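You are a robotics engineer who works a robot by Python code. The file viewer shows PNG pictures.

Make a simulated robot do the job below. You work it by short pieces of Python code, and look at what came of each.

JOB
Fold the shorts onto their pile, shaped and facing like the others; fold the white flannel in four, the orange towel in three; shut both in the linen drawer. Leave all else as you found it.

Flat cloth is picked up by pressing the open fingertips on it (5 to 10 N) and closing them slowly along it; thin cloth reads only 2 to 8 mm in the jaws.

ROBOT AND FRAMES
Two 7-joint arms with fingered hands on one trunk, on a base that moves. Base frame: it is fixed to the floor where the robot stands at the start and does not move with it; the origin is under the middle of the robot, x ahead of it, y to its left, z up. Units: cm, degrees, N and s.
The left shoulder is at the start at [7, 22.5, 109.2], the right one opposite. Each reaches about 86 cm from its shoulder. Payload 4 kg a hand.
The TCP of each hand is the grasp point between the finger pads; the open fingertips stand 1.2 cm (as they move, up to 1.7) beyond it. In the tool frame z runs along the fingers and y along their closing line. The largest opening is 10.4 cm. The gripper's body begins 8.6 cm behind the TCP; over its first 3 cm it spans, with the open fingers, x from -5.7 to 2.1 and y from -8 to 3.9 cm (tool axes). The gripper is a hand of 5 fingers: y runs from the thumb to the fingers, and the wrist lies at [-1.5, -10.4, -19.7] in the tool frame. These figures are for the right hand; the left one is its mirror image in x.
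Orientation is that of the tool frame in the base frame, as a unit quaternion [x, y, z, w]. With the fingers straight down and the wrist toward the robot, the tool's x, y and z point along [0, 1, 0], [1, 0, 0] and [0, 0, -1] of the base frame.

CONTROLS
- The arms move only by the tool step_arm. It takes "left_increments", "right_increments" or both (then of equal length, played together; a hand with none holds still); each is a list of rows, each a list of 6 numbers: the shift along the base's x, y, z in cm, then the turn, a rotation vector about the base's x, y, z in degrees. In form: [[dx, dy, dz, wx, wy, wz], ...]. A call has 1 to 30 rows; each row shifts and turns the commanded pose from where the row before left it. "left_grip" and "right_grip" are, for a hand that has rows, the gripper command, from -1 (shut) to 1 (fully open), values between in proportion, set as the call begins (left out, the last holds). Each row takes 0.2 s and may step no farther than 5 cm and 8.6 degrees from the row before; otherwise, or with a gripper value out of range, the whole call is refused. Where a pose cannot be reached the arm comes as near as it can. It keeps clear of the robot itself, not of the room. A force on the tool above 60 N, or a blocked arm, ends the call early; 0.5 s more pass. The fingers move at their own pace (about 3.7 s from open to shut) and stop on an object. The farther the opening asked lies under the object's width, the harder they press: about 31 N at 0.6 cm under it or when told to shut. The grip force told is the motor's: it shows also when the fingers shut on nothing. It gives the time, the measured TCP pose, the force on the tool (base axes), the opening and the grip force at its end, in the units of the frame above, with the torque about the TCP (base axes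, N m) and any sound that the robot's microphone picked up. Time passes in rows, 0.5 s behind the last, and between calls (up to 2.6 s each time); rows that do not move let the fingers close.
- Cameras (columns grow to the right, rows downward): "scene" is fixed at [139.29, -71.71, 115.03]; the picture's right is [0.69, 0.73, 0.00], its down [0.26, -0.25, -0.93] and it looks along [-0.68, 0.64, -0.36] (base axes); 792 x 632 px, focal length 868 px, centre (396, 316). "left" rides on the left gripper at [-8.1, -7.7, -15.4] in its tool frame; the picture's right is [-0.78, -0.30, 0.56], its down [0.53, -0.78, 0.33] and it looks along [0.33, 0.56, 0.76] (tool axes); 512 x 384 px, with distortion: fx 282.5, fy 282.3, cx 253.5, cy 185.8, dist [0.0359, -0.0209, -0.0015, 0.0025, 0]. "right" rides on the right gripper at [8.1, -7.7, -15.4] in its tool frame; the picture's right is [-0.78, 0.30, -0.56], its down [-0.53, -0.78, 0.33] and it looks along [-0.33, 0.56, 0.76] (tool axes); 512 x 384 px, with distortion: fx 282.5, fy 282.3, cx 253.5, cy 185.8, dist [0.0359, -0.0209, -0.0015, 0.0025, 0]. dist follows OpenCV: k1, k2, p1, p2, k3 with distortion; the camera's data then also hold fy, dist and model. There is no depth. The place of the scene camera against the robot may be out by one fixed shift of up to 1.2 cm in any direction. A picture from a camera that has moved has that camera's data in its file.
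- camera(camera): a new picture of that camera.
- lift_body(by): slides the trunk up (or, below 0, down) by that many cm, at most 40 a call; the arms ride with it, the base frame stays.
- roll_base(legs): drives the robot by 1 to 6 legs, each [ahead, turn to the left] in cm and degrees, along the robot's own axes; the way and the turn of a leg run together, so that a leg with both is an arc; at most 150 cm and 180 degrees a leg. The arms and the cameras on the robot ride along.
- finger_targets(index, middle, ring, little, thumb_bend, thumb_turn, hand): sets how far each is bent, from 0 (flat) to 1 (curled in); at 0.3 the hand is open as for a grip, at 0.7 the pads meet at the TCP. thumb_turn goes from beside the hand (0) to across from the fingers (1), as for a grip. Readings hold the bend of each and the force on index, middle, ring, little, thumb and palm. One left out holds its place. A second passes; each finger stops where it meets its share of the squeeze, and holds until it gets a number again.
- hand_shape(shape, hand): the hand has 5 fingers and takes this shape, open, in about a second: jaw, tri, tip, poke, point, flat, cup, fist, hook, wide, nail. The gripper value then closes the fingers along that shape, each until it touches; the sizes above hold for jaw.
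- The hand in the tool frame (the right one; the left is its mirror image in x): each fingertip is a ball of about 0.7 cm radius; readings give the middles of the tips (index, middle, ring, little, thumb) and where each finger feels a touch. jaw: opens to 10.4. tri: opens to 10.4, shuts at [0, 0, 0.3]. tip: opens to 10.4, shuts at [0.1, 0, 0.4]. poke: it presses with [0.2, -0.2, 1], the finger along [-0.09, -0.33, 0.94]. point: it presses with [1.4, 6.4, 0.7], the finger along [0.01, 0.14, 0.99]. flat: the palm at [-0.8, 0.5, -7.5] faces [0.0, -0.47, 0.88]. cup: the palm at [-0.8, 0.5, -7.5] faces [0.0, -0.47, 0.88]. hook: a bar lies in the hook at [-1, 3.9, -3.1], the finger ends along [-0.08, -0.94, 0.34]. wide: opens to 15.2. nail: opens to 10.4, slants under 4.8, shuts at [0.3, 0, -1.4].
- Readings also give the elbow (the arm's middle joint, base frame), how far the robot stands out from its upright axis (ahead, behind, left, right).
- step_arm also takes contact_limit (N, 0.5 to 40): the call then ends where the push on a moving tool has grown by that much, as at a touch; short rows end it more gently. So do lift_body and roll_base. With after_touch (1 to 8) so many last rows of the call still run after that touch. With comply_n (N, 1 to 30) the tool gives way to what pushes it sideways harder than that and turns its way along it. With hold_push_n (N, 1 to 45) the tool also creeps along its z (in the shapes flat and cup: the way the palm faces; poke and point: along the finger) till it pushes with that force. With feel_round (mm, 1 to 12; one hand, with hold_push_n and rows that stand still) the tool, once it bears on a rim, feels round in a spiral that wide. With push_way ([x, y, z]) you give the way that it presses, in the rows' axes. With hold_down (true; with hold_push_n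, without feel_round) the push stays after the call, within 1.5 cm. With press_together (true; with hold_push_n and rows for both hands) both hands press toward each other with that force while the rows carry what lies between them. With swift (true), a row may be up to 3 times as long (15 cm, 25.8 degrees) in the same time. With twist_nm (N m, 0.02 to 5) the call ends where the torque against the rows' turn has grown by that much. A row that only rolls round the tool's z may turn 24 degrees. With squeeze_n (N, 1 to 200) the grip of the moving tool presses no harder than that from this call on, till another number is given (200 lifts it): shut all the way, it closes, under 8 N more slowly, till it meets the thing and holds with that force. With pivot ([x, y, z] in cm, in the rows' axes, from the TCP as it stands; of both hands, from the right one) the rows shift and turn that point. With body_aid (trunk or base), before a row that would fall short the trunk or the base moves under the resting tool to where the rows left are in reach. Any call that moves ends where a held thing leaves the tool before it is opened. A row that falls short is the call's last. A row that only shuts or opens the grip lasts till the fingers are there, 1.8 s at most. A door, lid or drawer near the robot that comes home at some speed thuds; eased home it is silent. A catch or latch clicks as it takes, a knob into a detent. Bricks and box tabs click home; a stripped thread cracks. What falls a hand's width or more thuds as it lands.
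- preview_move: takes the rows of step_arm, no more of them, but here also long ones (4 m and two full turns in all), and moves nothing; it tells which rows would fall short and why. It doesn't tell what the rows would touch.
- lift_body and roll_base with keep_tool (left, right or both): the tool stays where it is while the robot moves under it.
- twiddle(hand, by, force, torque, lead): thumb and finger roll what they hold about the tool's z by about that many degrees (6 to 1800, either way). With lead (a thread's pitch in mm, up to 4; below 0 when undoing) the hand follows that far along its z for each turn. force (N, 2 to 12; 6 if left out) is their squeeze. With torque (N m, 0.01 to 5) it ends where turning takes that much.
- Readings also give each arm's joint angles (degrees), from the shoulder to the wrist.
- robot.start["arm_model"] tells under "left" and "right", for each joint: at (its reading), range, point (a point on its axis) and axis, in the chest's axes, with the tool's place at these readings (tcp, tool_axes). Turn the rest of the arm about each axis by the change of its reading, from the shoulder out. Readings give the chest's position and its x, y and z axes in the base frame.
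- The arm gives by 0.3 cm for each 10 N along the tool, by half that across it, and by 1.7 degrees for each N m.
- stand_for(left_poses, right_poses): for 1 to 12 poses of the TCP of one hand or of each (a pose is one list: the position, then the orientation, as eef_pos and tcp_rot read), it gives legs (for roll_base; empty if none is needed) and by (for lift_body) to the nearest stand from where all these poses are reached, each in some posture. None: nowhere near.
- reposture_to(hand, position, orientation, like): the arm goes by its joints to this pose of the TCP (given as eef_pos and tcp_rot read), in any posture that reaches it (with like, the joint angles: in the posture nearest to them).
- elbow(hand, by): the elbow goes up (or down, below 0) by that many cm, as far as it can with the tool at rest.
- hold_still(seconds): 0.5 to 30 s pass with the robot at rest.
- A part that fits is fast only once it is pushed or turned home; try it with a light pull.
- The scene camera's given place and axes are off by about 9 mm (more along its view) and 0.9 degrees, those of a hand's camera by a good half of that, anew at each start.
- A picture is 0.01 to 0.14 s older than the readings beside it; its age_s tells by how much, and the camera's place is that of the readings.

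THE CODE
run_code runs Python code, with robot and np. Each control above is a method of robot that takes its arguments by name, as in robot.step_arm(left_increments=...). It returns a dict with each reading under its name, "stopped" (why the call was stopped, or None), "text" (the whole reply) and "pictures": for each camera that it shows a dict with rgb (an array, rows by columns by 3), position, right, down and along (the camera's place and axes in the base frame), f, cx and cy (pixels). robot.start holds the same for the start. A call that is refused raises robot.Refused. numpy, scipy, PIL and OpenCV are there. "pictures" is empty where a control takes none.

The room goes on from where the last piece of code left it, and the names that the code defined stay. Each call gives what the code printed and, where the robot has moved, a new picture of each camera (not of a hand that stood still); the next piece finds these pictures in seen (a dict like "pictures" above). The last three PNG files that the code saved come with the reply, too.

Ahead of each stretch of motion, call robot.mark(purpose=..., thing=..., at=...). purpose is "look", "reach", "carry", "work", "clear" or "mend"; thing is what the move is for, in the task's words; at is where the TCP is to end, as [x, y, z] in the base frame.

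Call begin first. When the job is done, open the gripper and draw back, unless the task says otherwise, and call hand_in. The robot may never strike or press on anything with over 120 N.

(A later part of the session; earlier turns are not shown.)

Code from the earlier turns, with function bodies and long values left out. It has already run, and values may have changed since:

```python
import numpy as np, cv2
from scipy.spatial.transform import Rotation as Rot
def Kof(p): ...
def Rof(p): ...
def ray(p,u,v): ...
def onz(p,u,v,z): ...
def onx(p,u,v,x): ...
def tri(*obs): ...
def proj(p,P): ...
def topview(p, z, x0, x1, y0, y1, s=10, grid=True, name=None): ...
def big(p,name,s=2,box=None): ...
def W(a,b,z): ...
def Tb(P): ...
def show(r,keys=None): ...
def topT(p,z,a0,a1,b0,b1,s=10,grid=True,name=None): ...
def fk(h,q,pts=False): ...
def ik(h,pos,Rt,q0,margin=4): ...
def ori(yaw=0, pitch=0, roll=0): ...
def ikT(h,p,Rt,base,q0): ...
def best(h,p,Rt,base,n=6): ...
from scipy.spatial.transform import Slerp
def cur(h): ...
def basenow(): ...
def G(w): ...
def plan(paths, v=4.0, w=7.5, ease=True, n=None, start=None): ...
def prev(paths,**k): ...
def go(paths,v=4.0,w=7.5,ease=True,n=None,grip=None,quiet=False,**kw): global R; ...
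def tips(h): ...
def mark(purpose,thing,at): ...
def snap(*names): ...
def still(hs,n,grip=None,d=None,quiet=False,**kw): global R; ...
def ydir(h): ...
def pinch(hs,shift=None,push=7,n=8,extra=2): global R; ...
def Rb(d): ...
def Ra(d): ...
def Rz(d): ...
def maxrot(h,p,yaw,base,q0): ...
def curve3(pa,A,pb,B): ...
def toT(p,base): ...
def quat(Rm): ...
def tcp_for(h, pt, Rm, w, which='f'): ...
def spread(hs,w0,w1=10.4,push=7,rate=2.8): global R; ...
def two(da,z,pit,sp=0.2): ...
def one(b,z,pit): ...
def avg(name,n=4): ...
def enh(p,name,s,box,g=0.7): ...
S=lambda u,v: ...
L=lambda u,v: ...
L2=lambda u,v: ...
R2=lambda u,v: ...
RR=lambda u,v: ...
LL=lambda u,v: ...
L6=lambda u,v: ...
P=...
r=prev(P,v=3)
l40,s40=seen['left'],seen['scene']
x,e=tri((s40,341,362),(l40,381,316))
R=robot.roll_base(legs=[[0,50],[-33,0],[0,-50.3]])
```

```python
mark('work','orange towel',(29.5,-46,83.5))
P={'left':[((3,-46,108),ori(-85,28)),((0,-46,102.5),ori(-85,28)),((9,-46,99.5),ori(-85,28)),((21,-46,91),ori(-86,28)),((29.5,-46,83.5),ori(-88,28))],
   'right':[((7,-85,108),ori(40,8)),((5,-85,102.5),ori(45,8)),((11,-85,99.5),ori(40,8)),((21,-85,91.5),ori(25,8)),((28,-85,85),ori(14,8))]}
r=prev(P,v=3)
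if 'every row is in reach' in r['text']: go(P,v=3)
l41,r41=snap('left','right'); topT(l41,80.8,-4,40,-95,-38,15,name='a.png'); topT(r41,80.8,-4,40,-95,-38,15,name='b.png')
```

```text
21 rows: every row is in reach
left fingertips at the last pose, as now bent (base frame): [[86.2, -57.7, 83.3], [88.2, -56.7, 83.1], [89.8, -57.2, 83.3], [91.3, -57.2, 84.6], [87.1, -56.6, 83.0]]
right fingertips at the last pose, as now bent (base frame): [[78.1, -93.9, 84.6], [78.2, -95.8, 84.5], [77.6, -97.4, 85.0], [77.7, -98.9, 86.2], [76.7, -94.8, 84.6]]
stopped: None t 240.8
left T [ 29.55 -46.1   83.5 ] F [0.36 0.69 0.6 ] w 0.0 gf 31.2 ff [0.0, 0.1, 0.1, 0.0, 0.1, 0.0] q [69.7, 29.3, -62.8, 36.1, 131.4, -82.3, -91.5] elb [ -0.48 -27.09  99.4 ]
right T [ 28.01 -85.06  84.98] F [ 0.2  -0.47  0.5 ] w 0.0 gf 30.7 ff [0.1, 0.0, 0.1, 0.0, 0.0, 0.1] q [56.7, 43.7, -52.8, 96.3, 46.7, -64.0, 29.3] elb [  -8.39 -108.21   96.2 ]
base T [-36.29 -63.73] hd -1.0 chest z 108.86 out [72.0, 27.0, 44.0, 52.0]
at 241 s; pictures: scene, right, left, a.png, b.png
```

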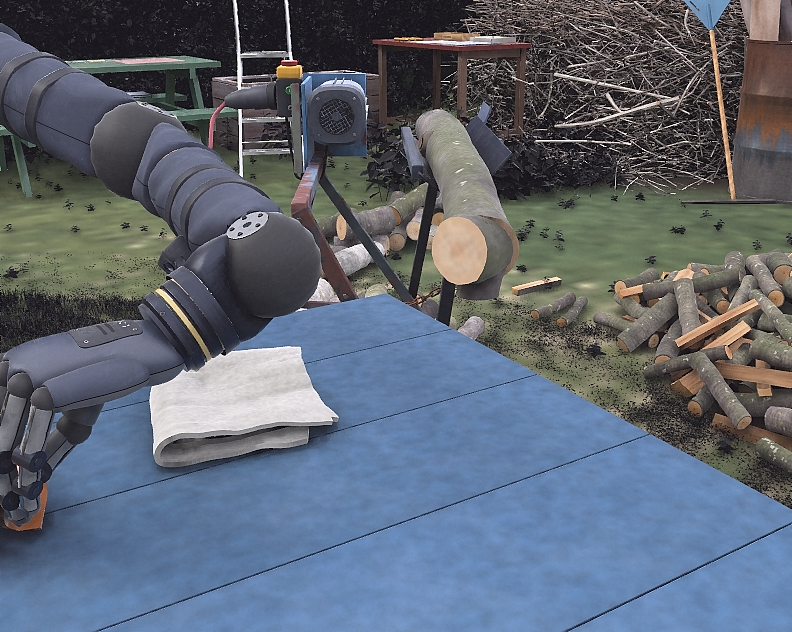

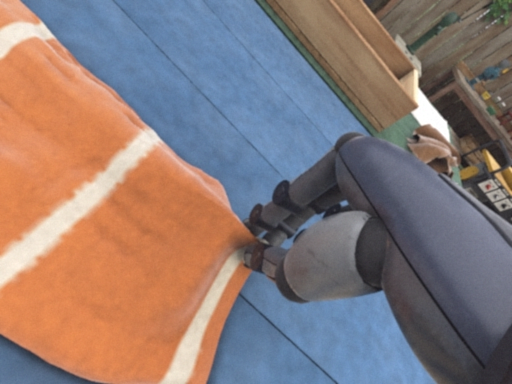

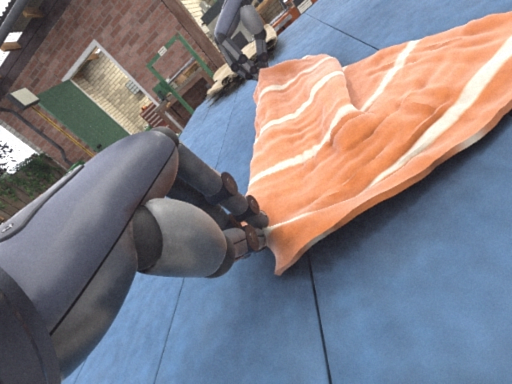

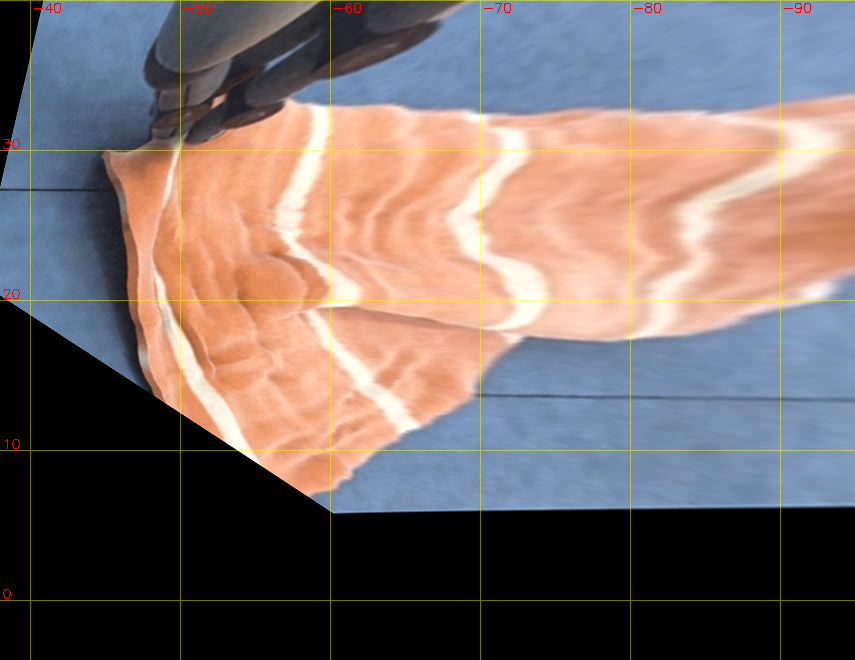

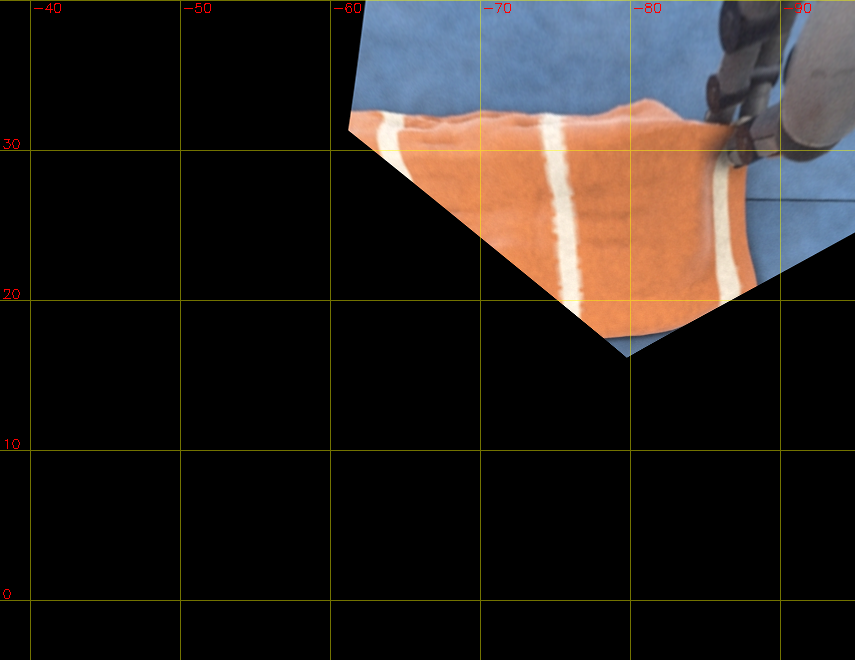

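```python
mark('reach','orange towel',(9,-57,91))
cr=cur('right')[0]
still(['right'],4,grip={'right':4.2},quiet=True)
P={'right':[(cr+[0,-1.5,4],None),((22,-78,93),ori(22,4)),((9,-58,91),ori(25,1))]}
r=prev(P,v=3.5)
if 'every row is in reach' in r['text']: go(P,v=3.5)
r42=avg('right'); topT(r42,80.8,-4,40,-95,-38,15,name='a.png')
```

```text
13 rows: every row is in reach
right fingertips at the last pose, as now bent (base frame): [[67.1, -63.0, 90.7], [67.6, -64.6, 90.7], [68.0, -66.2, 91.1], [68.4, -67.7, 92.3], [61.7, -64.8, 90.7]]
stopped: None t 245.5
left T [ 29.58 -46.08  83.49] F [0.81 0.99 0.1 ] w 0.0 gf 31.4 ff [0.0, 0.0, 0.0, 0.0, 0.0, 0.0] q [69.7, 29.3, -62.8, 36.0, 131.3, -82.3, -91.5] elb [ -0.48 -27.09  99.4 ]
right T [  8.95 -58.03  90.98] F [-0.66 -0.75  0.3 ] w 4.29 gf 0.0 ff [0.1, 0.1, 0.0, 0.0, 0.0, 0.0] q [69.1, 12.7, -67.1, 117.0, 42.3, -99.2, 60.9] elb [  1.09 -92.19  98.  ]
base T [-36.29 -63.73] hd -1.0 chest z 108.82 out [72.0, 27.0, 44.0, 35.0]
at 245 s; pictures: scene, right, a.png
```

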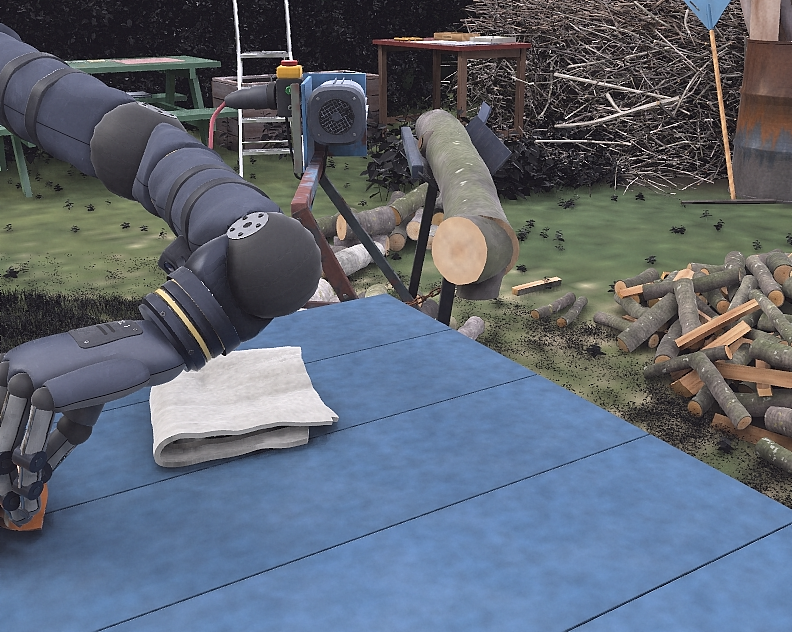

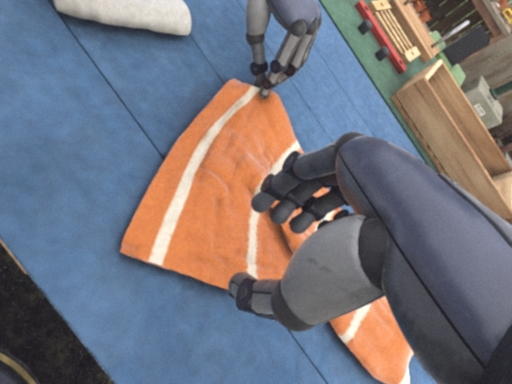

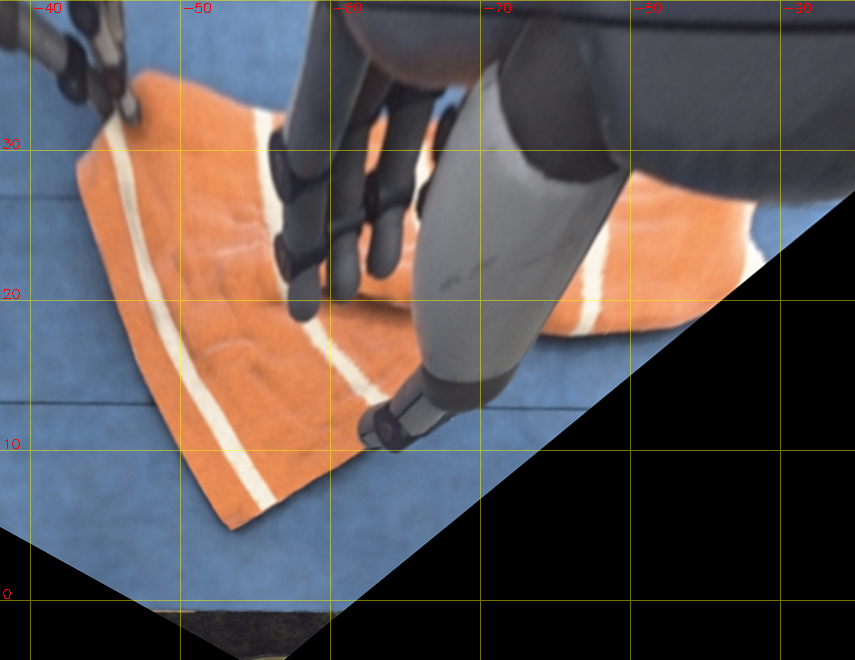

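```python
oR=ori(31,1.5); pR=np.array([9.1,-53.3,81.9])
mark('reach','orange towel',pR)
go({'right':[(pR+[0,-.6,3],oR),(pR,oR)]},v=2.2,grip={'right':4.0},quiet=True); still(['right'],4,hold_push_n=7,quiet=True)
mark('work','orange towel',pR)
pinch(['right'],1.7,push=7,n=7,extra=1); print(R['right_fingertips'])
base=basenow()
for cz in (109,124):
  for z in (108,118,131):
    b=(base[0],base[1],base[2],cz)
    print(cz,z,[ (lambda t:(t[0].round(),round(t[1],2)))(ikT(h,p,o,b,R[h+'_joint angles'])) for h,p,o in [('left',(-2,-53,z),ori(-40,25)),('right',(-2,-74,z),ori(88,0))]])
```

```text
stopped: None t 250.3
left T [ 29.54 -46.07  83.5 ] F [0.59 0.12 0.3 ] w 0.0 gf 31.1 ff [0.0, 0.0, 0.1, 0.0, 0.1, 0.1] q [69.7, 29.3, -62.8, 35.9, 131.3, -82.3, -91.5] elb [ -0.48 -27.09  99.4 ]
right T [ 10.62 -52.35  81.5 ] F [-0.68 -0.15  7.1 ] w 0.0 gf 21.1 ff [0.0, 0.0, 0.0, 0.0, 0.0, 0.1] q [61.3, 8.1, -75.8, 105.0, 32.0, -83.5, 55.1] elb [ -0.41 -89.44  93.4 ]
base T [-36.29 -63.73] hd -1.0 chest z 108.82 out [72.0, 27.0, 44.0, 32.0]
[[0.69, 0.16, 0.38], [-1.16, 0.34, 0.46], [-2.7, 0.02, 0.03], [-4.3, 0.25, -1.15], [-0.1, -1.44, 0.4]]
109 108 [(array([  70.,   39.,  -17.,  140.,   82., -101.,   42.]), 5.48), (array([  72.,   28.,  -24.,  123.,  107., -109.,    5.]), 0.0)]
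109 118 [(array([103.,  57., -39., 138.,  96., -82.,  51.]), 0.0), (array([  90.,   26.,  -27.,  109.,  115., -111.,    7.]), 0.0)]
109 131 [(array([127.,  49., -50., 114., 104., -88.,  43.]), 0.0), (array([ 116.,   26.,  -41.,   83.,  125., -111.,   -1.]), 0.0)]
124 108 [(array([ 18.,  42.,  -9., 140.,  64., -74.,   9.]), 9.49), (array([ 52.,  44., -37., 134.,  93., -89., -11.]), 0.0)]
124 118 [(array([  56.,   36.,  -13.,  140.,   76., -100.,   32.]), 7.77), (array([  64.,   32.,  -26.,  128.,  103., -105.,    0.]), 0.0)]
124 131 [(array([ 95.,  54., -33., 140.,  93., -87.,  51.]), 0.66), (array([  87.,   26.,  -26.,  112.,  113., -111.,    7.]), 0.0)]
at 250 s; pictures: scene, right
```

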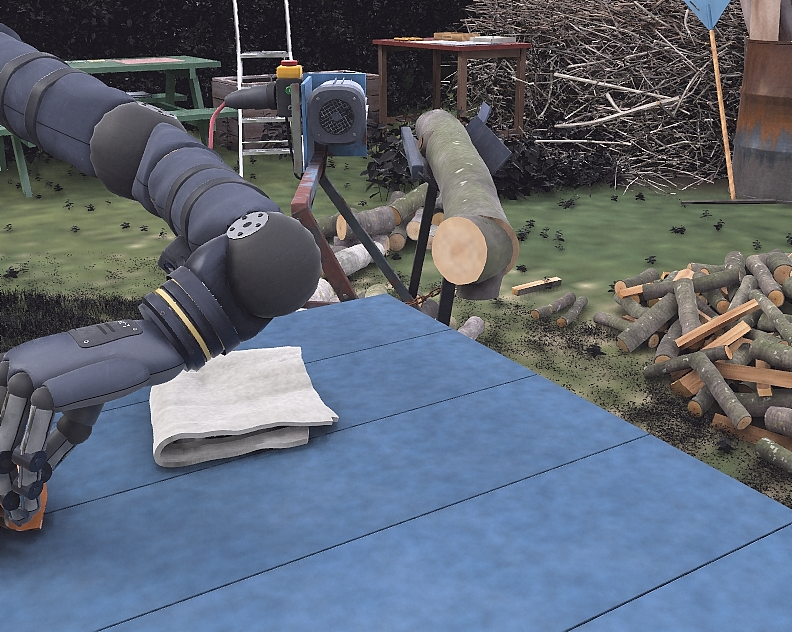

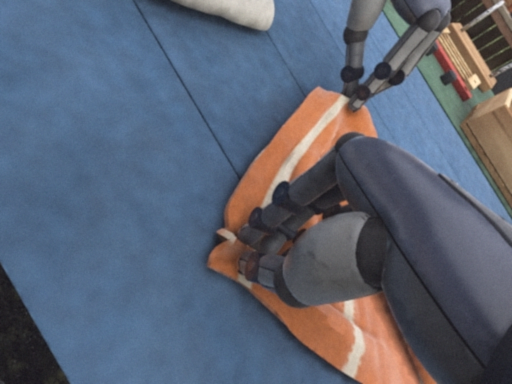

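```python
mark('work','orange towel',(12,-53.8,130))
P={'left':[((29,-47,89),ori(-82,27)),((26,-49,101),ori(-64,25)),((17,-53.5,118),ori(-47,22)),((12,-53.8,130),ori(-45,22))],
   'right':[((11,-55.7,88.5),ori(40,1)),((14.2,-65.3,101),ori(66,0)),((16,-73.7,118),ori(88,0)),((12,-74.2,130),ori(90,0))]}
r=prev(P,v=3.2)
if 'every row is in reach' in r['text']: go(P,v=3.2)
l43,r43=avg('left'),avg('right'); big(l43,'a.png',2); big(r43,'b.png',2)
```

```text
20 rows: every row is in reach
left fingertips at the last pose, as now bent (base frame): [[68.3, -61.9, 129.7], [69.0, -59.8, 129.6], [70.6, -59.2, 129.8], [71.7, -58.2, 131.2], [68.2, -60.5, 129.6]]
right fingertips at the last pose, as now bent (base frame): [[63.5, -80.3, 129.2], [65.2, -80.7, 129.1], [66.7, -81.2, 129.6], [68.3, -81.4, 130.8], [63.9, -82.2, 129.2]]
stopped: None t 254.9
left T [ 11.96 -53.74 130.02] F [ 0.16  1.16 -1.2 ] w 0.0 gf 30.5 ff [0.1, 0.0, 0.0, 0.1, 0.0, 0.0] q [124.5, 45.1, -68.2, 95.1, 104.8, -74.1, 19.6] elb [ -8.63 -19.52 123.5 ]
right T [ 12.   -74.22 129.64] F [0.62 0.95 0.2 ] w 0.0 gf 3.0 ff [0.0, 0.0, 0.0, 0.0, 0.1, 0.0] q [119.5, 19.7, -56.8, 53.2, 119.1, -111.2, -30.9] elb [ -2.67 -96.16 125.5 ]
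base T [-36.29 -63.73] hd -1.0 chest z 108.93 out [55.0, 27.0, 52.0, 40.0]
at 255 s; pictures: scene, right, left, a.png, b.png
```

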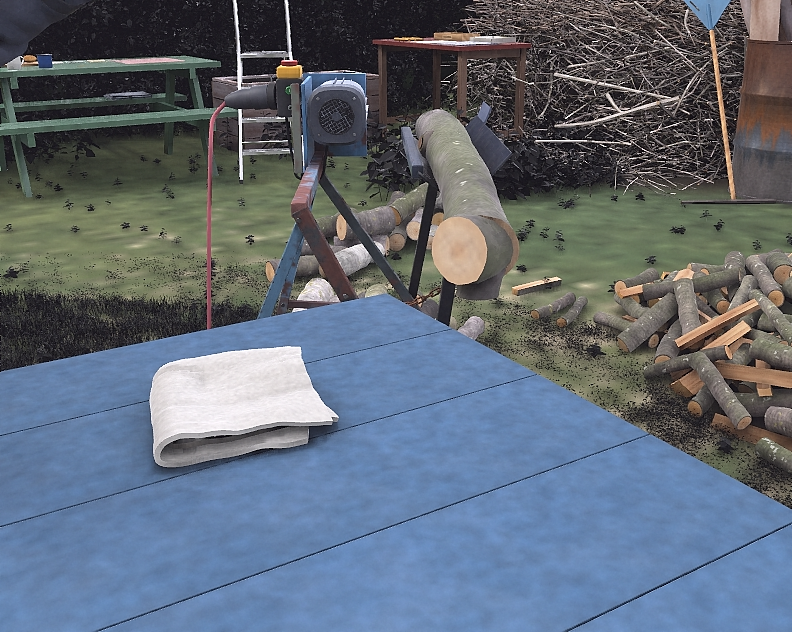

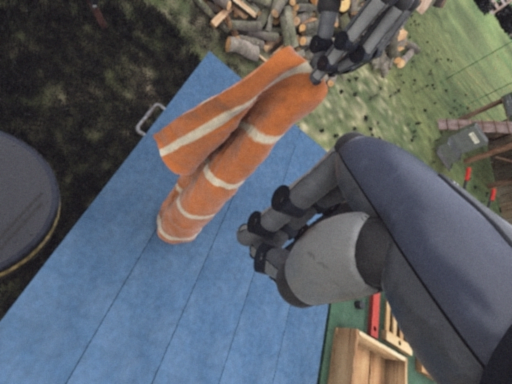

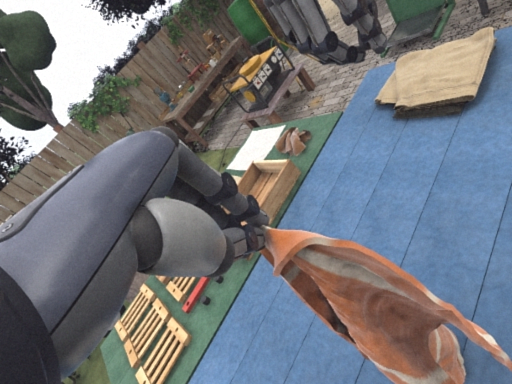

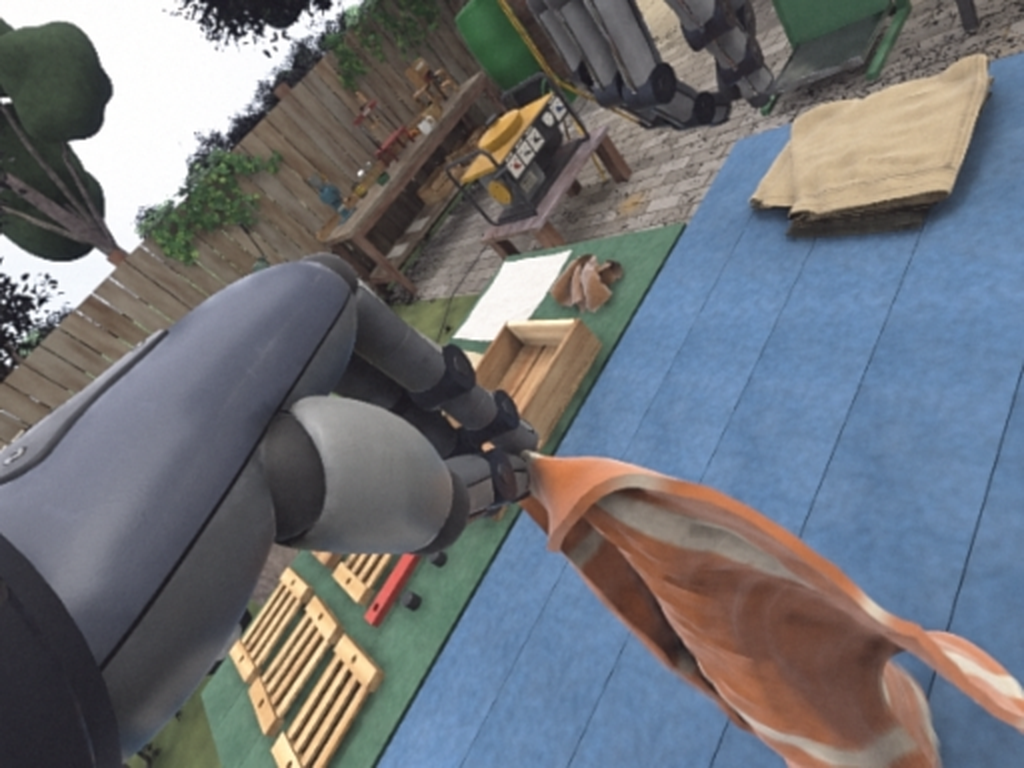

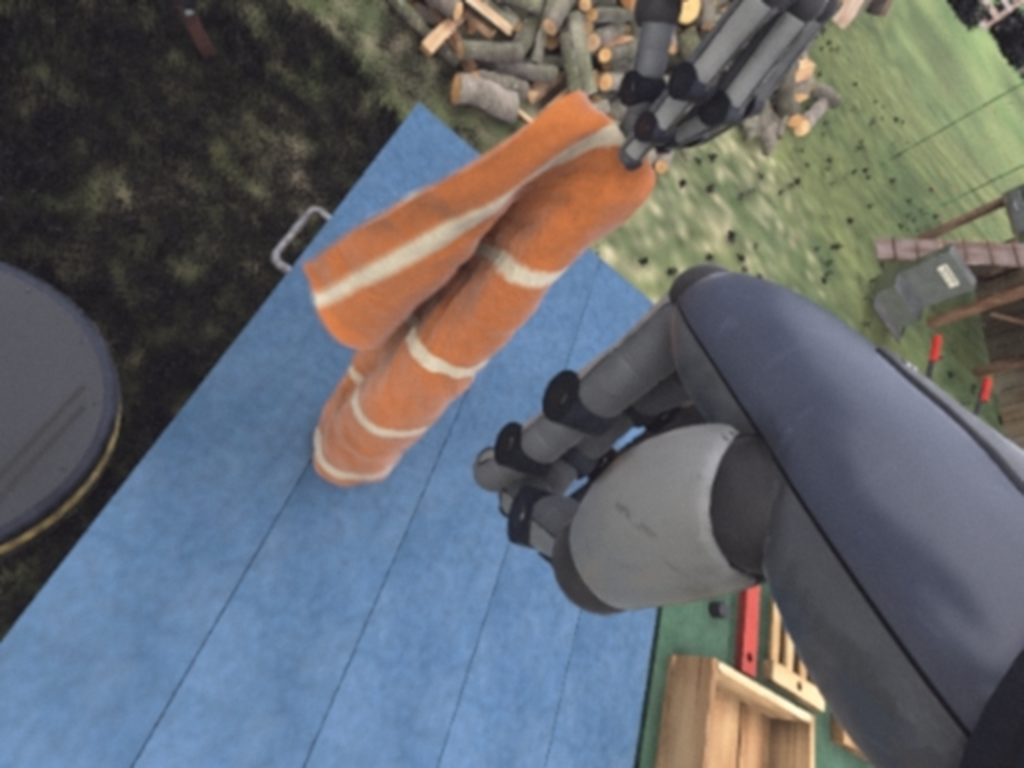

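```python
l44=avg('left'); r44=avg('right'); s44=avg('scene',2)
big(l44,'l44.png',2); big(r44,'r44.png',2); big(s44,'s44.png',1.3)
show(R)
print(tips('left')); print(tips('right'))
print('camL',Tb(l44['position']),'camR',Tb(r44['position']))
```

```text
stopped: None t 254.9
left T [ 11.96 -53.74 130.02] F [ 0.16  1.16 -1.2 ] w 0.0 gf 30.5 ff [0.1, 0.0, 0.0, 0.1, 0.0, 0.0] q [124.5, 45.1, -68.2, 95.1, 104.8, -74.1, 19.6] elb [ -8.63 -19.52 123.5 ]
right T [ 12.   -74.22 129.64] F [0.62 0.95 0.2 ] w 0.0 gf 3.0 ff [0.0, 0.0, 0.0, 0.0, 0.1, 0.0] q [119.5, 19.7, -56.8, 53.2, 119.1, -111.2, -30.9] elb [ -2.67 -96.16 125.5 ]
base T [-36.29 -63.73] hd -1.0 chest z 108.93 out [55.0, 27.0, 52.0, 40.0]
[[ 12.15 -54.91 129.78]
 [ 12.45 -52.68 129.67]
 [ 13.9  -51.84 129.87]
 [ 14.69 -50.59 131.22]
 [ 11.88 -53.62 129.55]]
[[ 11.2  -74.14 129.24]
 [ 13.29 -73.76 129.3 ]
 [ 14.64 -73.79 129.69]
 [ 16.33 -73.72 130.85]
 [ 12.29 -74.52 129.73]]
camL [ -2.82 -50.33 141.33] camR [  3.95 -81.9  144.97]
at 258 s; pictures: l44.png, r44.png, s44.png
```

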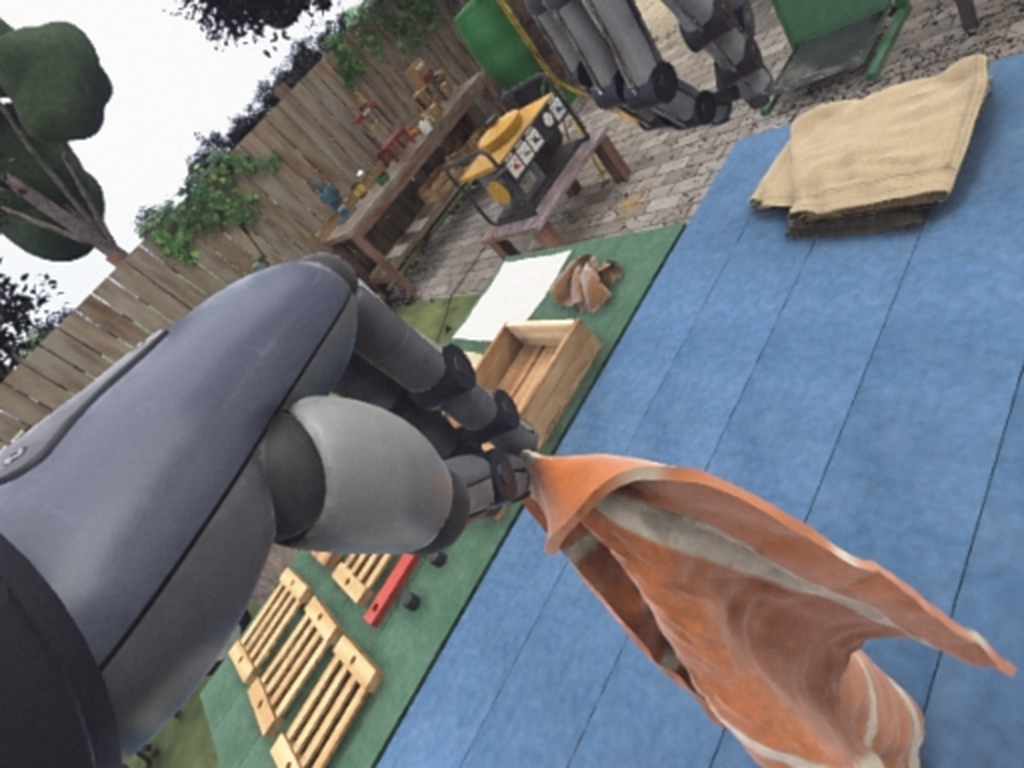

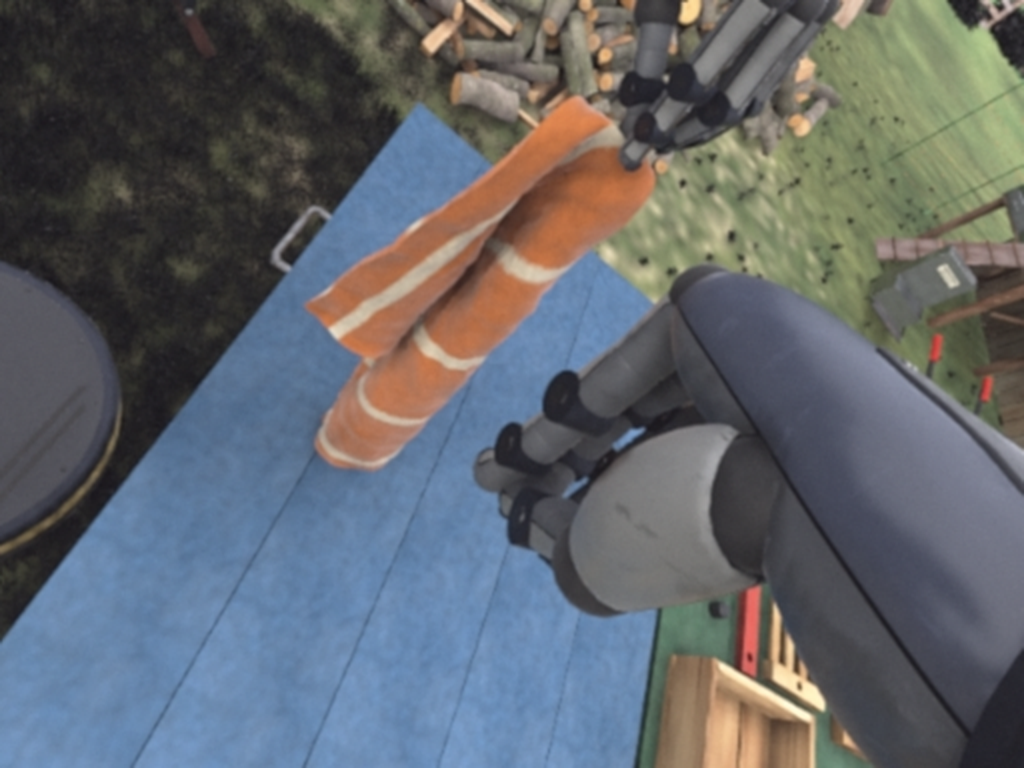

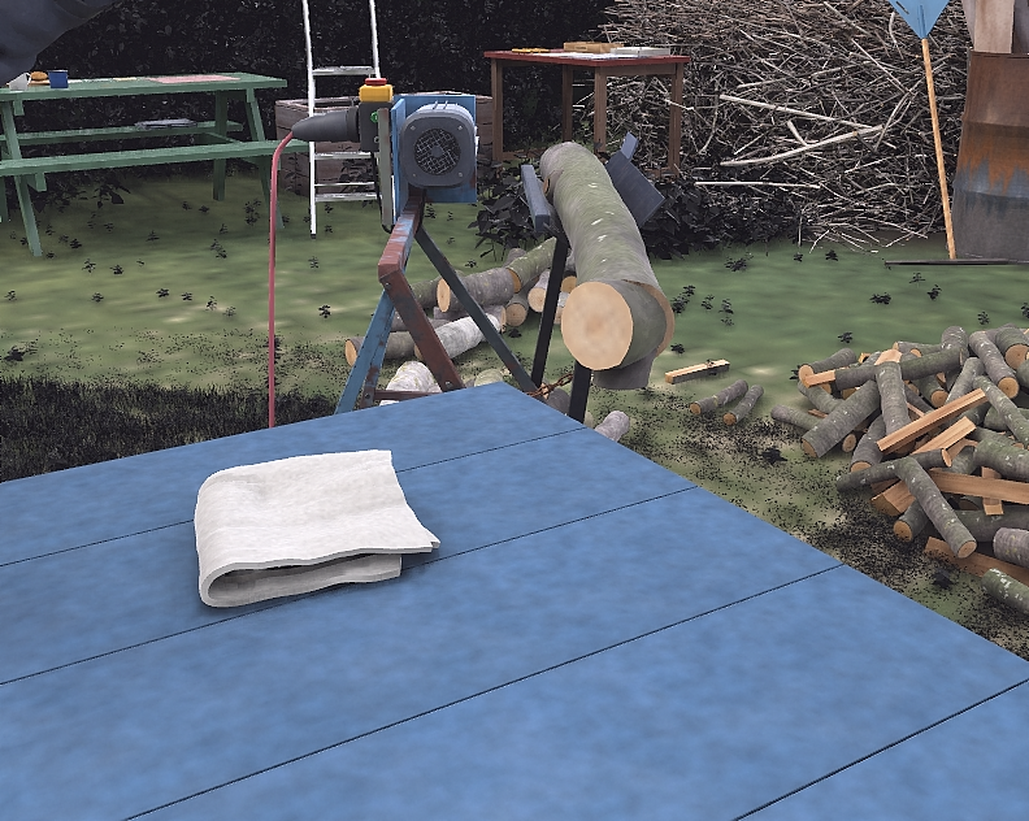

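```python
enh(l44,'a.png',4,(252,200,512,384)); enh(r44,'b.png',4,(130,30,350,250))
x,e=tri((l44,506.5,336),(r44,153.5,152.5)); print(Tb(x),e)
x,e=tri((l44,274,276),(r44,288,48)); print('held corner',Tb(x),e)
```

```text
[  3.88 -59.4  106.84] [0.04, 0.04]
held corner [  9.39 -52.3  128.94] [0.35, 0.35]
at 258 s; pictures: a.png, b.png
```

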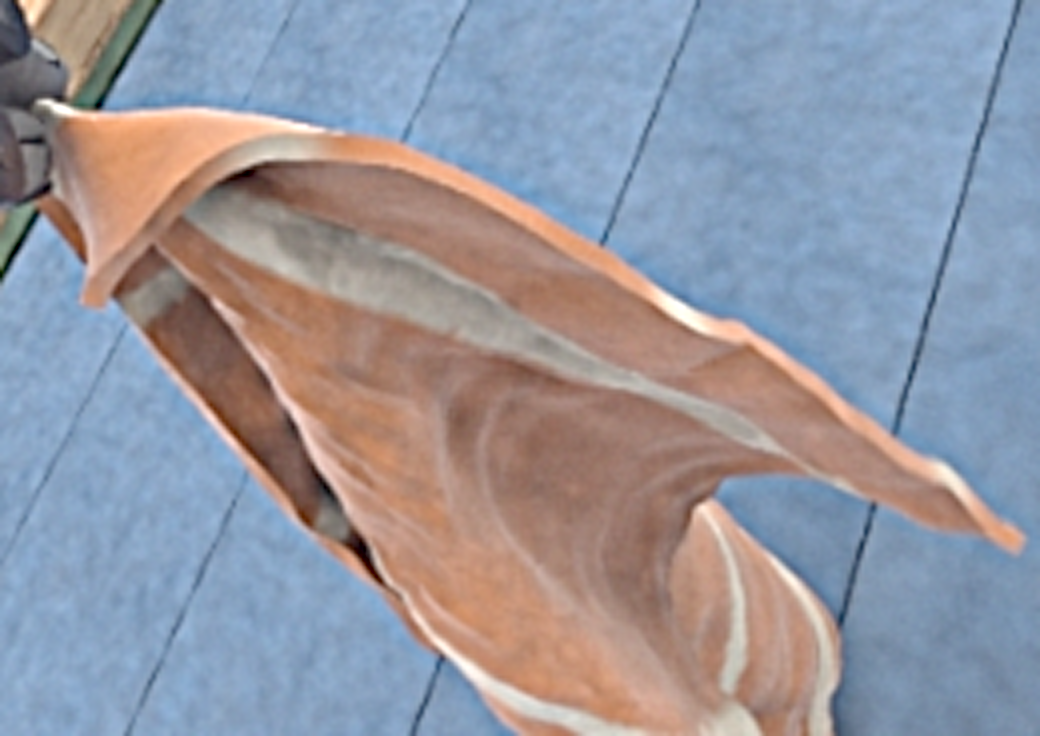

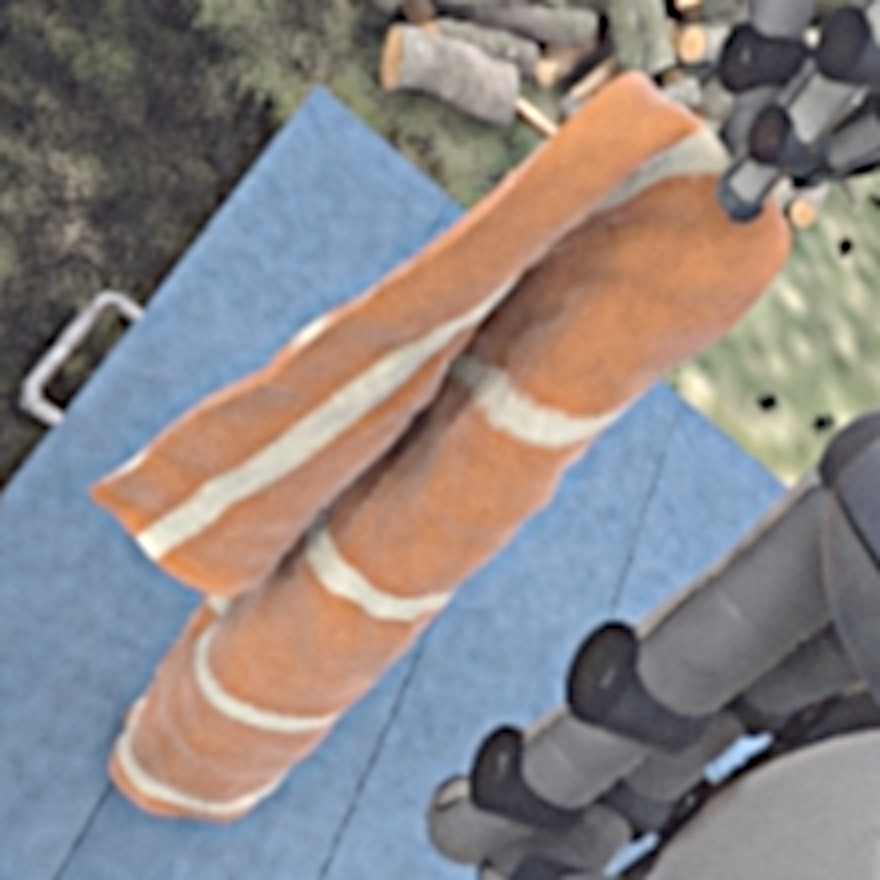

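```python
def A(x,y): return (l44,252+x/4,200+y/4)
def B(x,y): return (r44,130+x/4,30+y/4)
pts={}
for n,(a_,b_) in dict(corner=((1022,545),(92,490)),stripe_end=((845,488),(150,548)),bulge=((722,482),(225,595)),se1=((945,468),(135,463)),se2=((690,315),(310,328)),se3=((735,325),(280,355))).items():
    x,e=tri(A(*a_),B(*b_)); pts[n]=Tb(x); print(n,Tb(x),e)
# epipolar matching along short edge
se_l=[(1022,545),(945,468),(850,405),(740,325),(650,285),(560,225),(450,160),(370,137),(280,137),(200,175)]
se_r=np.array([(92,490),(135,463),(190,410),(280,355),(310,328),(380,280),(460,220),(530,160),(600,90),(635,72)],float)
dense=np.concatenate([np.linspace(se_r[i],se_r[i+1],30) for i in range(len(se_r)-1)])
for q in se_l:
    best=min(((tri(A(*q),B(*d))[1][0],i) for i,d in enumerate(dense)))
    x,e=tri(A(*q),B(*dense[best[1]])); print(q,dense[best[1]],Tb(x),e)
```

```text
corner [  3.82 -59.42 106.8 ] [0.04, 0.04]
stripe_end [  7.   -59.57 105.96] [0.28, 0.28]
bulge [ 10.26 -58.87 104.6 ] [0.01, 0.01]
se1 [  4.53 -59.55 110.17] [0.02, 0.02]
se2 [  6.29 -58.07 119.29] [0.03, 0.03]
se3 [  6.05 -58.55 118.06] [0.04, 0.04]
(1022, 545) [ 92. 490.] [  3.82 -59.42 106.8 ] [0.04, 0.04]
(945, 468) [136.9  461.17] [  4.53 -59.52 110.28] [0.0, 0.0]
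(850, 405) [202.41 402.41] [  5.13 -58.92 114.39] [0.02, 0.02]
(740, 325) [273.79 358.79] [  6.01 -58.65 117.88] [0.0, 0.0]
(650, 285) [334.14 311.45] [  6.54 -58.01 120.41] [0.0, 0.0]
(560, 225) [393.79 269.66] [  7.09 -57.74 122.85] [0.0, 0.0]
(450, 160) [467.24 213.79] [  7.64 -57.29 125.55] [0.01, 0.01]
(370, 137) [520.34 168.28] [  7.97 -56.66 127.19] [0.0, 0.0]
(280, 137) [573.45 116.55] [  8.26 -55.7  128.66] [0.01, 0.01]
(200, 175) [615.69  81.93] [  8.64 -54.52 129.39] [0.0, 0.0]
at 258 s; pictures: none, as the robot has not moved
```

```python
print(robot.start['arm_model']['right'].keys() if isinstance(robot.start['arm_model']['right'],dict) else type(robot.start['arm_model']['right']))
print(robot.start['arm_model']['right'])
print(Tb(onz(r44,172,232,80)), Tb(onz(r44,158,222,80)),Tb(onz(r44,190,232,80)))
```

```text
dict_keys(['at', 'range', 'point', 'axis', 'slides', 'tcp', 'tool_axes'])
{'at': [33.02, 119.18, -29.75, 123.36, 100.71, -47.29, 22.19], 'range': [[-66.0, 170.0], [-23.0, 147.0], [-147.0, 147.0], [2.0, 144.0], [-164.0, 164.0], [-115.0, 115.0], [-172.0, 172.0]], 'point': [[6.98, -15.48, 0.01], [6.98, -22.48, 0.01], [4.35, -31.13, 4.06], [0.14, -51.78, 13.73], [10.19, -50.74, 13.21], [30.25, -44.88, 10.41], [33.56, -44.88, 6.01]], 'axis': [[0.0, -1.0, 0.0001], [-0.8384, -0.0001, -0.5451], [-0.2658, -0.873, 0.4089], [0.0029, 0.4235, 0.9059], [0.9513, 0.278, -0.1329], [0.3022, -0.9259, 0.2267], [0.6012, 0.0006, -0.7991]], 'slides': [False, False, False, False, False, False, False], 'tcp': [40.68, -43.37, -9.32], 'tool_axes': [[-0.0004, 1.0, 0.0004], [1.0, 0.0004, -0.0008], [-0.0008, 0.0004, -1.0]]}
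[ 17.27 -59.02  80.  ] [ 13.31 -58.54  80.  ] [ 21.18 -56.86  80.  ]
at 258 s; pictures: none, as the robot has not moved
```

```python
print(basenow())
def grasp_R(psi,tilt):
    z=np.array([np.cos(np.radians(tilt)),0,-np.sin(np.radians(tilt))]); y=np.array([0,-1.,0]); x=np.cross(y,z)
    return Rz(psi)@np.c_[x,y,z]
pL,RL=cur('left'); g0=np.array([6.2,-59.5,109.0])
qR=np.array(R['right_joint angles']); qL=np.array(R['left_joint angles'])
for ba in [-36.3,-46]:
  base=(ba,-63.7,-1,108.9)
  for psi in [0,25,45,60]:
    for d in [(0,0,2),(6,-3,2)]:
      for tilt in [15,35]:
        g=pL+np.array(d)+Rz(psi)@(g0-pL); Rg=grasp_R(psi,tilt)
        q,e=ikT('right',g,Rg,base,[30,40,-30,90,0,0,0]); q2,e2=ikT('right',g,Rg,base,qR)
        print(ba,psi,d,tilt,g.round(0),q.round(0),round(e,1),'|',q2.round(0),round(e2,1))
```

```text
(np.float64(-36.153343315016), np.float64(-63.61688429298144), np.float64(-0.8967047471510352), np.float64(108.93))
-36.3 0 (0, 0, 2) 15 [  6. -60. 111.] [  31.  -19.  -63.  120.  -82. -111.  113.] 8.1 | [  31.  -19.  -63.  120.  -82. -111.  113.] 8.1
-36.3 0 (0, 0, 2) 35 [  6. -60. 111.] [  27.  -19.  -57.  123.  -76. -111.  102.] 14.0 | [ 166.  -19. -125.   89.  126.  -87.  168.] 9.7
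-36.3 0 (6, -3, 2) 15 [ 12. -62. 111.] [  38.  -19.  -54.  114.  -73. -111.  114.] 5.1 | [  38.  -19.  -54.  114.  -73. -111.  114.] 5.1
-36.3 0 (6, -3, 2) 35 [ 12. -62. 111.] [  37.  -19.  -46.  116.  -66. -111.  101.] 11.2 | [ 166.  -19. -134.   91.  125.  -77.  168.] 7.4
-36.3 25 (0, 0, 2) 15 [  9. -61. 111.] [  38.  -19.  -54.  129.  -56. -111.  103.] 1.5 | [  38.  -19.  -54.  129.  -56. -111.  103.] 1.5
-36.3 25 (0, 0, 2) 35 [  9. -61. 111.] [  36.  -19.  -47.  128.  -51. -111.   91.] 7.8 | [ 118.   13.  -84.  117.   63. -111.  168.] 6.2
-36.3 25 (6, -3, 2) 15 [ 15. -64. 111.] [  39.  -19.  -42.  125.  -50. -104.  101.] 0.0 | [  45.  -13.  -46.  125.  -43. -111.  107.] 0.0
-36.3 25 (6, -3, 2) 35 [ 15. -64. 111.] [  44.  -19.  -36.  121.  -43. -111.   89.] 4.8 | [ 113.   16.  -86.  116.   55. -111.  168.] 2.3
-36.3 45 (0, 0, 2) 15 [ 12. -62. 111.] [  34.  -19.  -37.  136.  -30. -100.   91.] 0.0 | [  82.   19.  -70.  136.   13. -111.  156.] 0.0
-36.3 45 (0, 0, 2) 35 [ 12. -62. 111.] [  42.  -19.  -34.  129.  -27. -111.   81.] 4.0 | [  99.   19.  -72.  127.   45. -111.  156.] 0.0
-36.3 45 (6, -3, 2) 15 [ 18. -65. 111.] [ 35. -19. -24. 129. -22. -91.  85.] 0.0 | [  60.   16.  -48.  129.    2. -100.  129.] 0.0
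-36.3 45 (6, -3, 2) 35 [ 18. -65. 111.] [  49.  -19.  -23.  121.  -21. -111.   76.] 1.1 | [  80.   18.  -55.  121.   28. -111.  131.] 0.0
-36.3 60 (0, 0, 2) 15 [ 14. -62. 111.] [ 34. -19. -22. 134.  -6. -94.  80.] 0.0 | [ 58.  18. -46. 134.  13. -91. 126.] 0.0
-36.3 60 (0, 0, 2) 35 [ 14. -62. 111.] [  67.    9.  -41.  126.   24. -111.  111.] 0.0 | [  78.   20.  -53.  126.   36. -103.  126.] 0.0
-36.3 60 (6, -3, 2) 15 [ 20. -65. 111.] [ 37. -19. -11. 125.   1. -88.  72.] 0.0 | [ 53.  19. -36. 125.  17. -81. 115.] 0.0
-36.3 60 (6, -3, 2) 35 [ 20. -65. 111.] [  51.  -19.  -12.  118.   -5. -108.   66.] 0.0 | [ 77.  25. -51. 118.  37. -92. 118.] 0.0
-46 0 (0, 0, 2) 15 [  6. -60. 111.] [  45.  -19.  -53.  105.  -65. -111.  121.] 5.5 | [  45.  -19.  -53.  105.  -65. -111.  121.] 5.5
-46 0 (0, 0, 2) 35 [  6. -60. 111.] [  45.  -19.  -45.  106.  -57. -111.  109.] 11.2 | [ 131.  -16. -108.   69.   85. -111.  168.] 8.2
-46 0 (6, -3, 2) 15 [ 12. -62. 111.] [  52.  -19.  -46.   95.  -58. -111.  124.] 2.1 | [  52.  -19.  -46.   95.  -58. -111.  124.] 2.1
-46 0 (6, -3, 2) 35 [ 12. -62. 111.] [  54.  -19.  -38.   94.  -50. -111.  111.] 7.7 | [ 121.   -6. -101.   73.   67. -111.  168.] 5.3
-46 25 (0, 0, 2) 15 [  9. -61. 111.] [  43.  -19.  -42.  115.  -46. -101.  108.] 0.0 | [  53.   -9.  -49.  115.  -35. -111.  119.] 0.0
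-46 25 (0, 0, 2) 35 [  9. -61. 111.] [  51.  -19.  -37.  110.  -37. -111.   96.] 3.7 | [ 110.   10.  -87.  106.   50. -111.  168.] 0.5
-46 25 (6, -3, 2) 15 [ 15. -64. 111.] [ 43. -19. -31. 109. -43. -90. 105.] 0.0 | [  68.    7.  -57.  109.  -11. -108.  139.] 0.0
-46 25 (6, -3, 2) 35 [ 15. -64. 111.] [  58.  -19.  -29.  100.  -34. -111.   95.] 0.0 | [  97.   12.  -76.  100.   34. -111.  152.] 0.0
-46 45 (0, 0, 2) 15 [ 12. -62. 111.] [ 39. -19. -26. 120. -22. -86.  90.] 0.0 | [ 65.  14. -53. 120.   2. -94. 133.] 0.0
-46 45 (0, 0, 2) 35 [ 12. -62. 111.] [  53.  -19.  -25.  111.  -19. -108.   82.] 0.0 | [  81.   13.  -57.  111.   25. -106.  129.] 0.0
-46 45 (6, -3, 2) 15 [ 18. -65. 111.] [ 42. -19. -15. 111. -17. -78.  84.] 0.0 | [ 64.  17. -49. 111.   5. -83. 130.] 0.0
-46 45 (6, -3, 2) 35 [ 18. -65. 111.] [ 55. -19. -15. 102. -18. -99.  76.] 0.0 | [ 82.  18. -58. 102.  27. -94. 125.] 0.0
-46 60 (0, 0, 2) 15 [ 14. -62. 111.] [ 40. -19. -13. 116.  -1. -81.  76.] 0.0 | [ 59.  17. -43. 116.  16. -75. 119.] 0.0
-46 60 (0, 0, 2) 35 [ 14. -62. 111.] [  53.  -19.  -14.  108.   -4. -101.   69.] 0.0 | [ 80.  20. -55. 108.  35. -87. 118.] 0.0
-46 60 (6, -3, 2) 15 [ 20. -65. 111.] [ 46. -16.  -6. 105.   6. -75.  72.] 0.0 | [ 62.  21. -42. 105.  22. -64. 115.] 0.0
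-46 60 (6, -3, 2) 35 [ 20. -65. 111.] [ 58. -15.  -9.  97.   1. -93.  66.] 0.0 | [ 83.  25. -59.  97.  41. -75. 113.] 0.0
at 258 s; pictures: none, as the robot has not moved
```

```python
def chain(h,base,q0,wps,n=6,start=None):
    p0,R0_=start if start else cur(h); q=np.array(q0,float)
    for p1,R1 in wps:
        p1=np.array(p1,float); sl=Slerp([0,1],Rot.from_matrix(np.array([R0_,R1]))); worst=0; jump=0
        for t in np.linspace(0,1,n+1)[1:]:
            qn,e=ikT(h,p0+(p1-p0)*t,sl(t).as_matrix(),base,q); worst=max(worst,e); jump=max(jump,np.abs(qn-q).max()); q=qn
        P=fk(h,q,True)[2]
        print(h,p1.round(1),q.round(0),'err',round(worst,1),'jump',round(jump),'elb',toT(P[3],base).round(0))
        p0,R0_=p1,R1
    return q
base=(-46.3,-63.5,-1,108.9)
psi=50; pL1=np.array([18,-56,133.]); g=pL1+Rz(psi)@(g0-pL); Rg=grasp_R(psi,15)
qq=chain('right',base,qR,[(g-9*Rg[:,2],Rg),(g,Rg),((8,-75,124),ori(0,20)),((-1,-75,120),ori(0,15)),((33,-75,96),ori(0,10)),((15,-75,84),ori(0,42)),((-1.5,-75,80.5),ori(0,42)),((12,-75,95),ori(0,10))],start=(cur('right')[0]-[10,0,0],cur('right')[1]))
ql=chain('left',base,qL,[(pL1,ori(5,22)),((8,-53,124),ori(-45,22)),((-1,-53,120),ori(-45,22)),((33,-53,96),ori(-45,22)),((15,-53,84),ori(-45,42)),((-1.5,-53,80.5),ori(-10,42)),((12,-53,95),ori(-10,10))])
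for ba in [-36,-30]:
  for p_ in [-20,-35,-50]:
    print(ba,p_); chain('right',(ba,-63.5,-1,108.9),qq,[((27,-75,84),ori(0,p_))],start=(np.array([12,-75,95.]),ori(0,10)))
```

```text
right [ 13.1 -70.8 114.3] [ 73.  36. -52. 123.  24. -79. 136.] err 0.0 jump 39 elb [ -13. -105.  102.]
right [ 18.7 -64.1 112. ] [ 74.  24. -58. 108.  16. -74. 137.] err 0.0 jump 3 elb [-10. -99. 101.]
right [  8. -75. 124.] [ 113.   30.  -61.  100.   62. -103.   58.] err 0.0 jump 13 elb [ -13. -102.  121.]
right [ -1. -75. 120.] [ 114.   34.  -59.  116.   74. -111.   72.] err 0.0 jump 3 elb [ -15. -104.  121.]
right [ 33. -75.  96.] [ 89.  13. -76.  49.  52. -61.  39.] err 0.0 jump 22 elb [ -7. -92. 109.]
right [ 15. -75.  84.] [ 59.  38. -85. 112. -18. -72.  91.] err 0.0 jump 19 elb [ -17. -105.   95.]
right [ -1.5 -75.   80.5] [ 45.  43. -96. 134. -38. -92.  92.] err 0.0 jump 5 elb [ -22. -107.   91.]
right [ 12. -75.  95.] [ 75.  35. -65. 111.  40. -91.  64.] err 0.0 jump 15 elb [ -13. -104.  102.]
left [ 18. -56. 133.] [133.  15. -89.  61.  75. -84.  50.] err 0.0 jump 19 elb [-15. -35. 131.]
left [  8. -53. 124.] [117.  46. -72.  94. 101. -66.  13.] err 0.0 jump 10 elb [-17. -19. 120.]
left [ -1. -53. 120.] [118.  57. -71. 117. 100. -65.  27.] err 0.0 jump 4 elb [-21. -15. 119.]
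left [ 33. -53.  96.] [ 85.  22. -72.  43. 105. -45. -36.] err 0.0 jump 24 elb [ -8. -31. 107.]
left [ 15. -53.  84.] [ 47.  52. -63. 101.  65.  -7.  -2.] err 0.0 jump 17 elb [-22. -17.  95.]
left [ -1.5 -53.   80.5] [-21.   8. -19. 136. -19. -36.  18.] err 0.0 jump 25 elb [-49. -37.  78.]
left [ 12. -53.  95.] [  42.   -2.  -12.  113.    4. -107.    7.] err 0.0 jump 17 elb [-15. -43.  86.]
-36 -20
right [ 27. -75.  84.] [ 74.  21. -66.  72.  58. -89.  44.] err 0.0 jump 14 elb [  1. -97. 101.]
-36 -35
right [ 27. -75.  84.] [ 78.  11. -66.  49.  65. -96.  32.] err 0.0 jump 22 elb [  3. -91. 103.]
-36 -50
right [ 27. -75.  84.] [ 85.  -6. -65.   7.  67. -99.  12.] err 1.2 jump 44 elb [  3. -81. 107.]
-30 -20
right [ 27. -75.  84.] [ 70.  27. -66.  89.  58. -93.  53.] err 0.0 jump 25 elb [   5. -100.   99.]
-30 -35
right [ 27. -75.  84.] [  73.   21.  -65.   72.   67. -100.   44.] err 0.0 jump 23 elb [  7. -97. 100.]
-30 -50
right [ 27. -75.  84.] [  76.   12.  -66.   50.   73. -108.   34.] err 0.0 jump 24 elb [  8. -92. 102.]
at 258 s; pictures: none, as the robot has not moved
```

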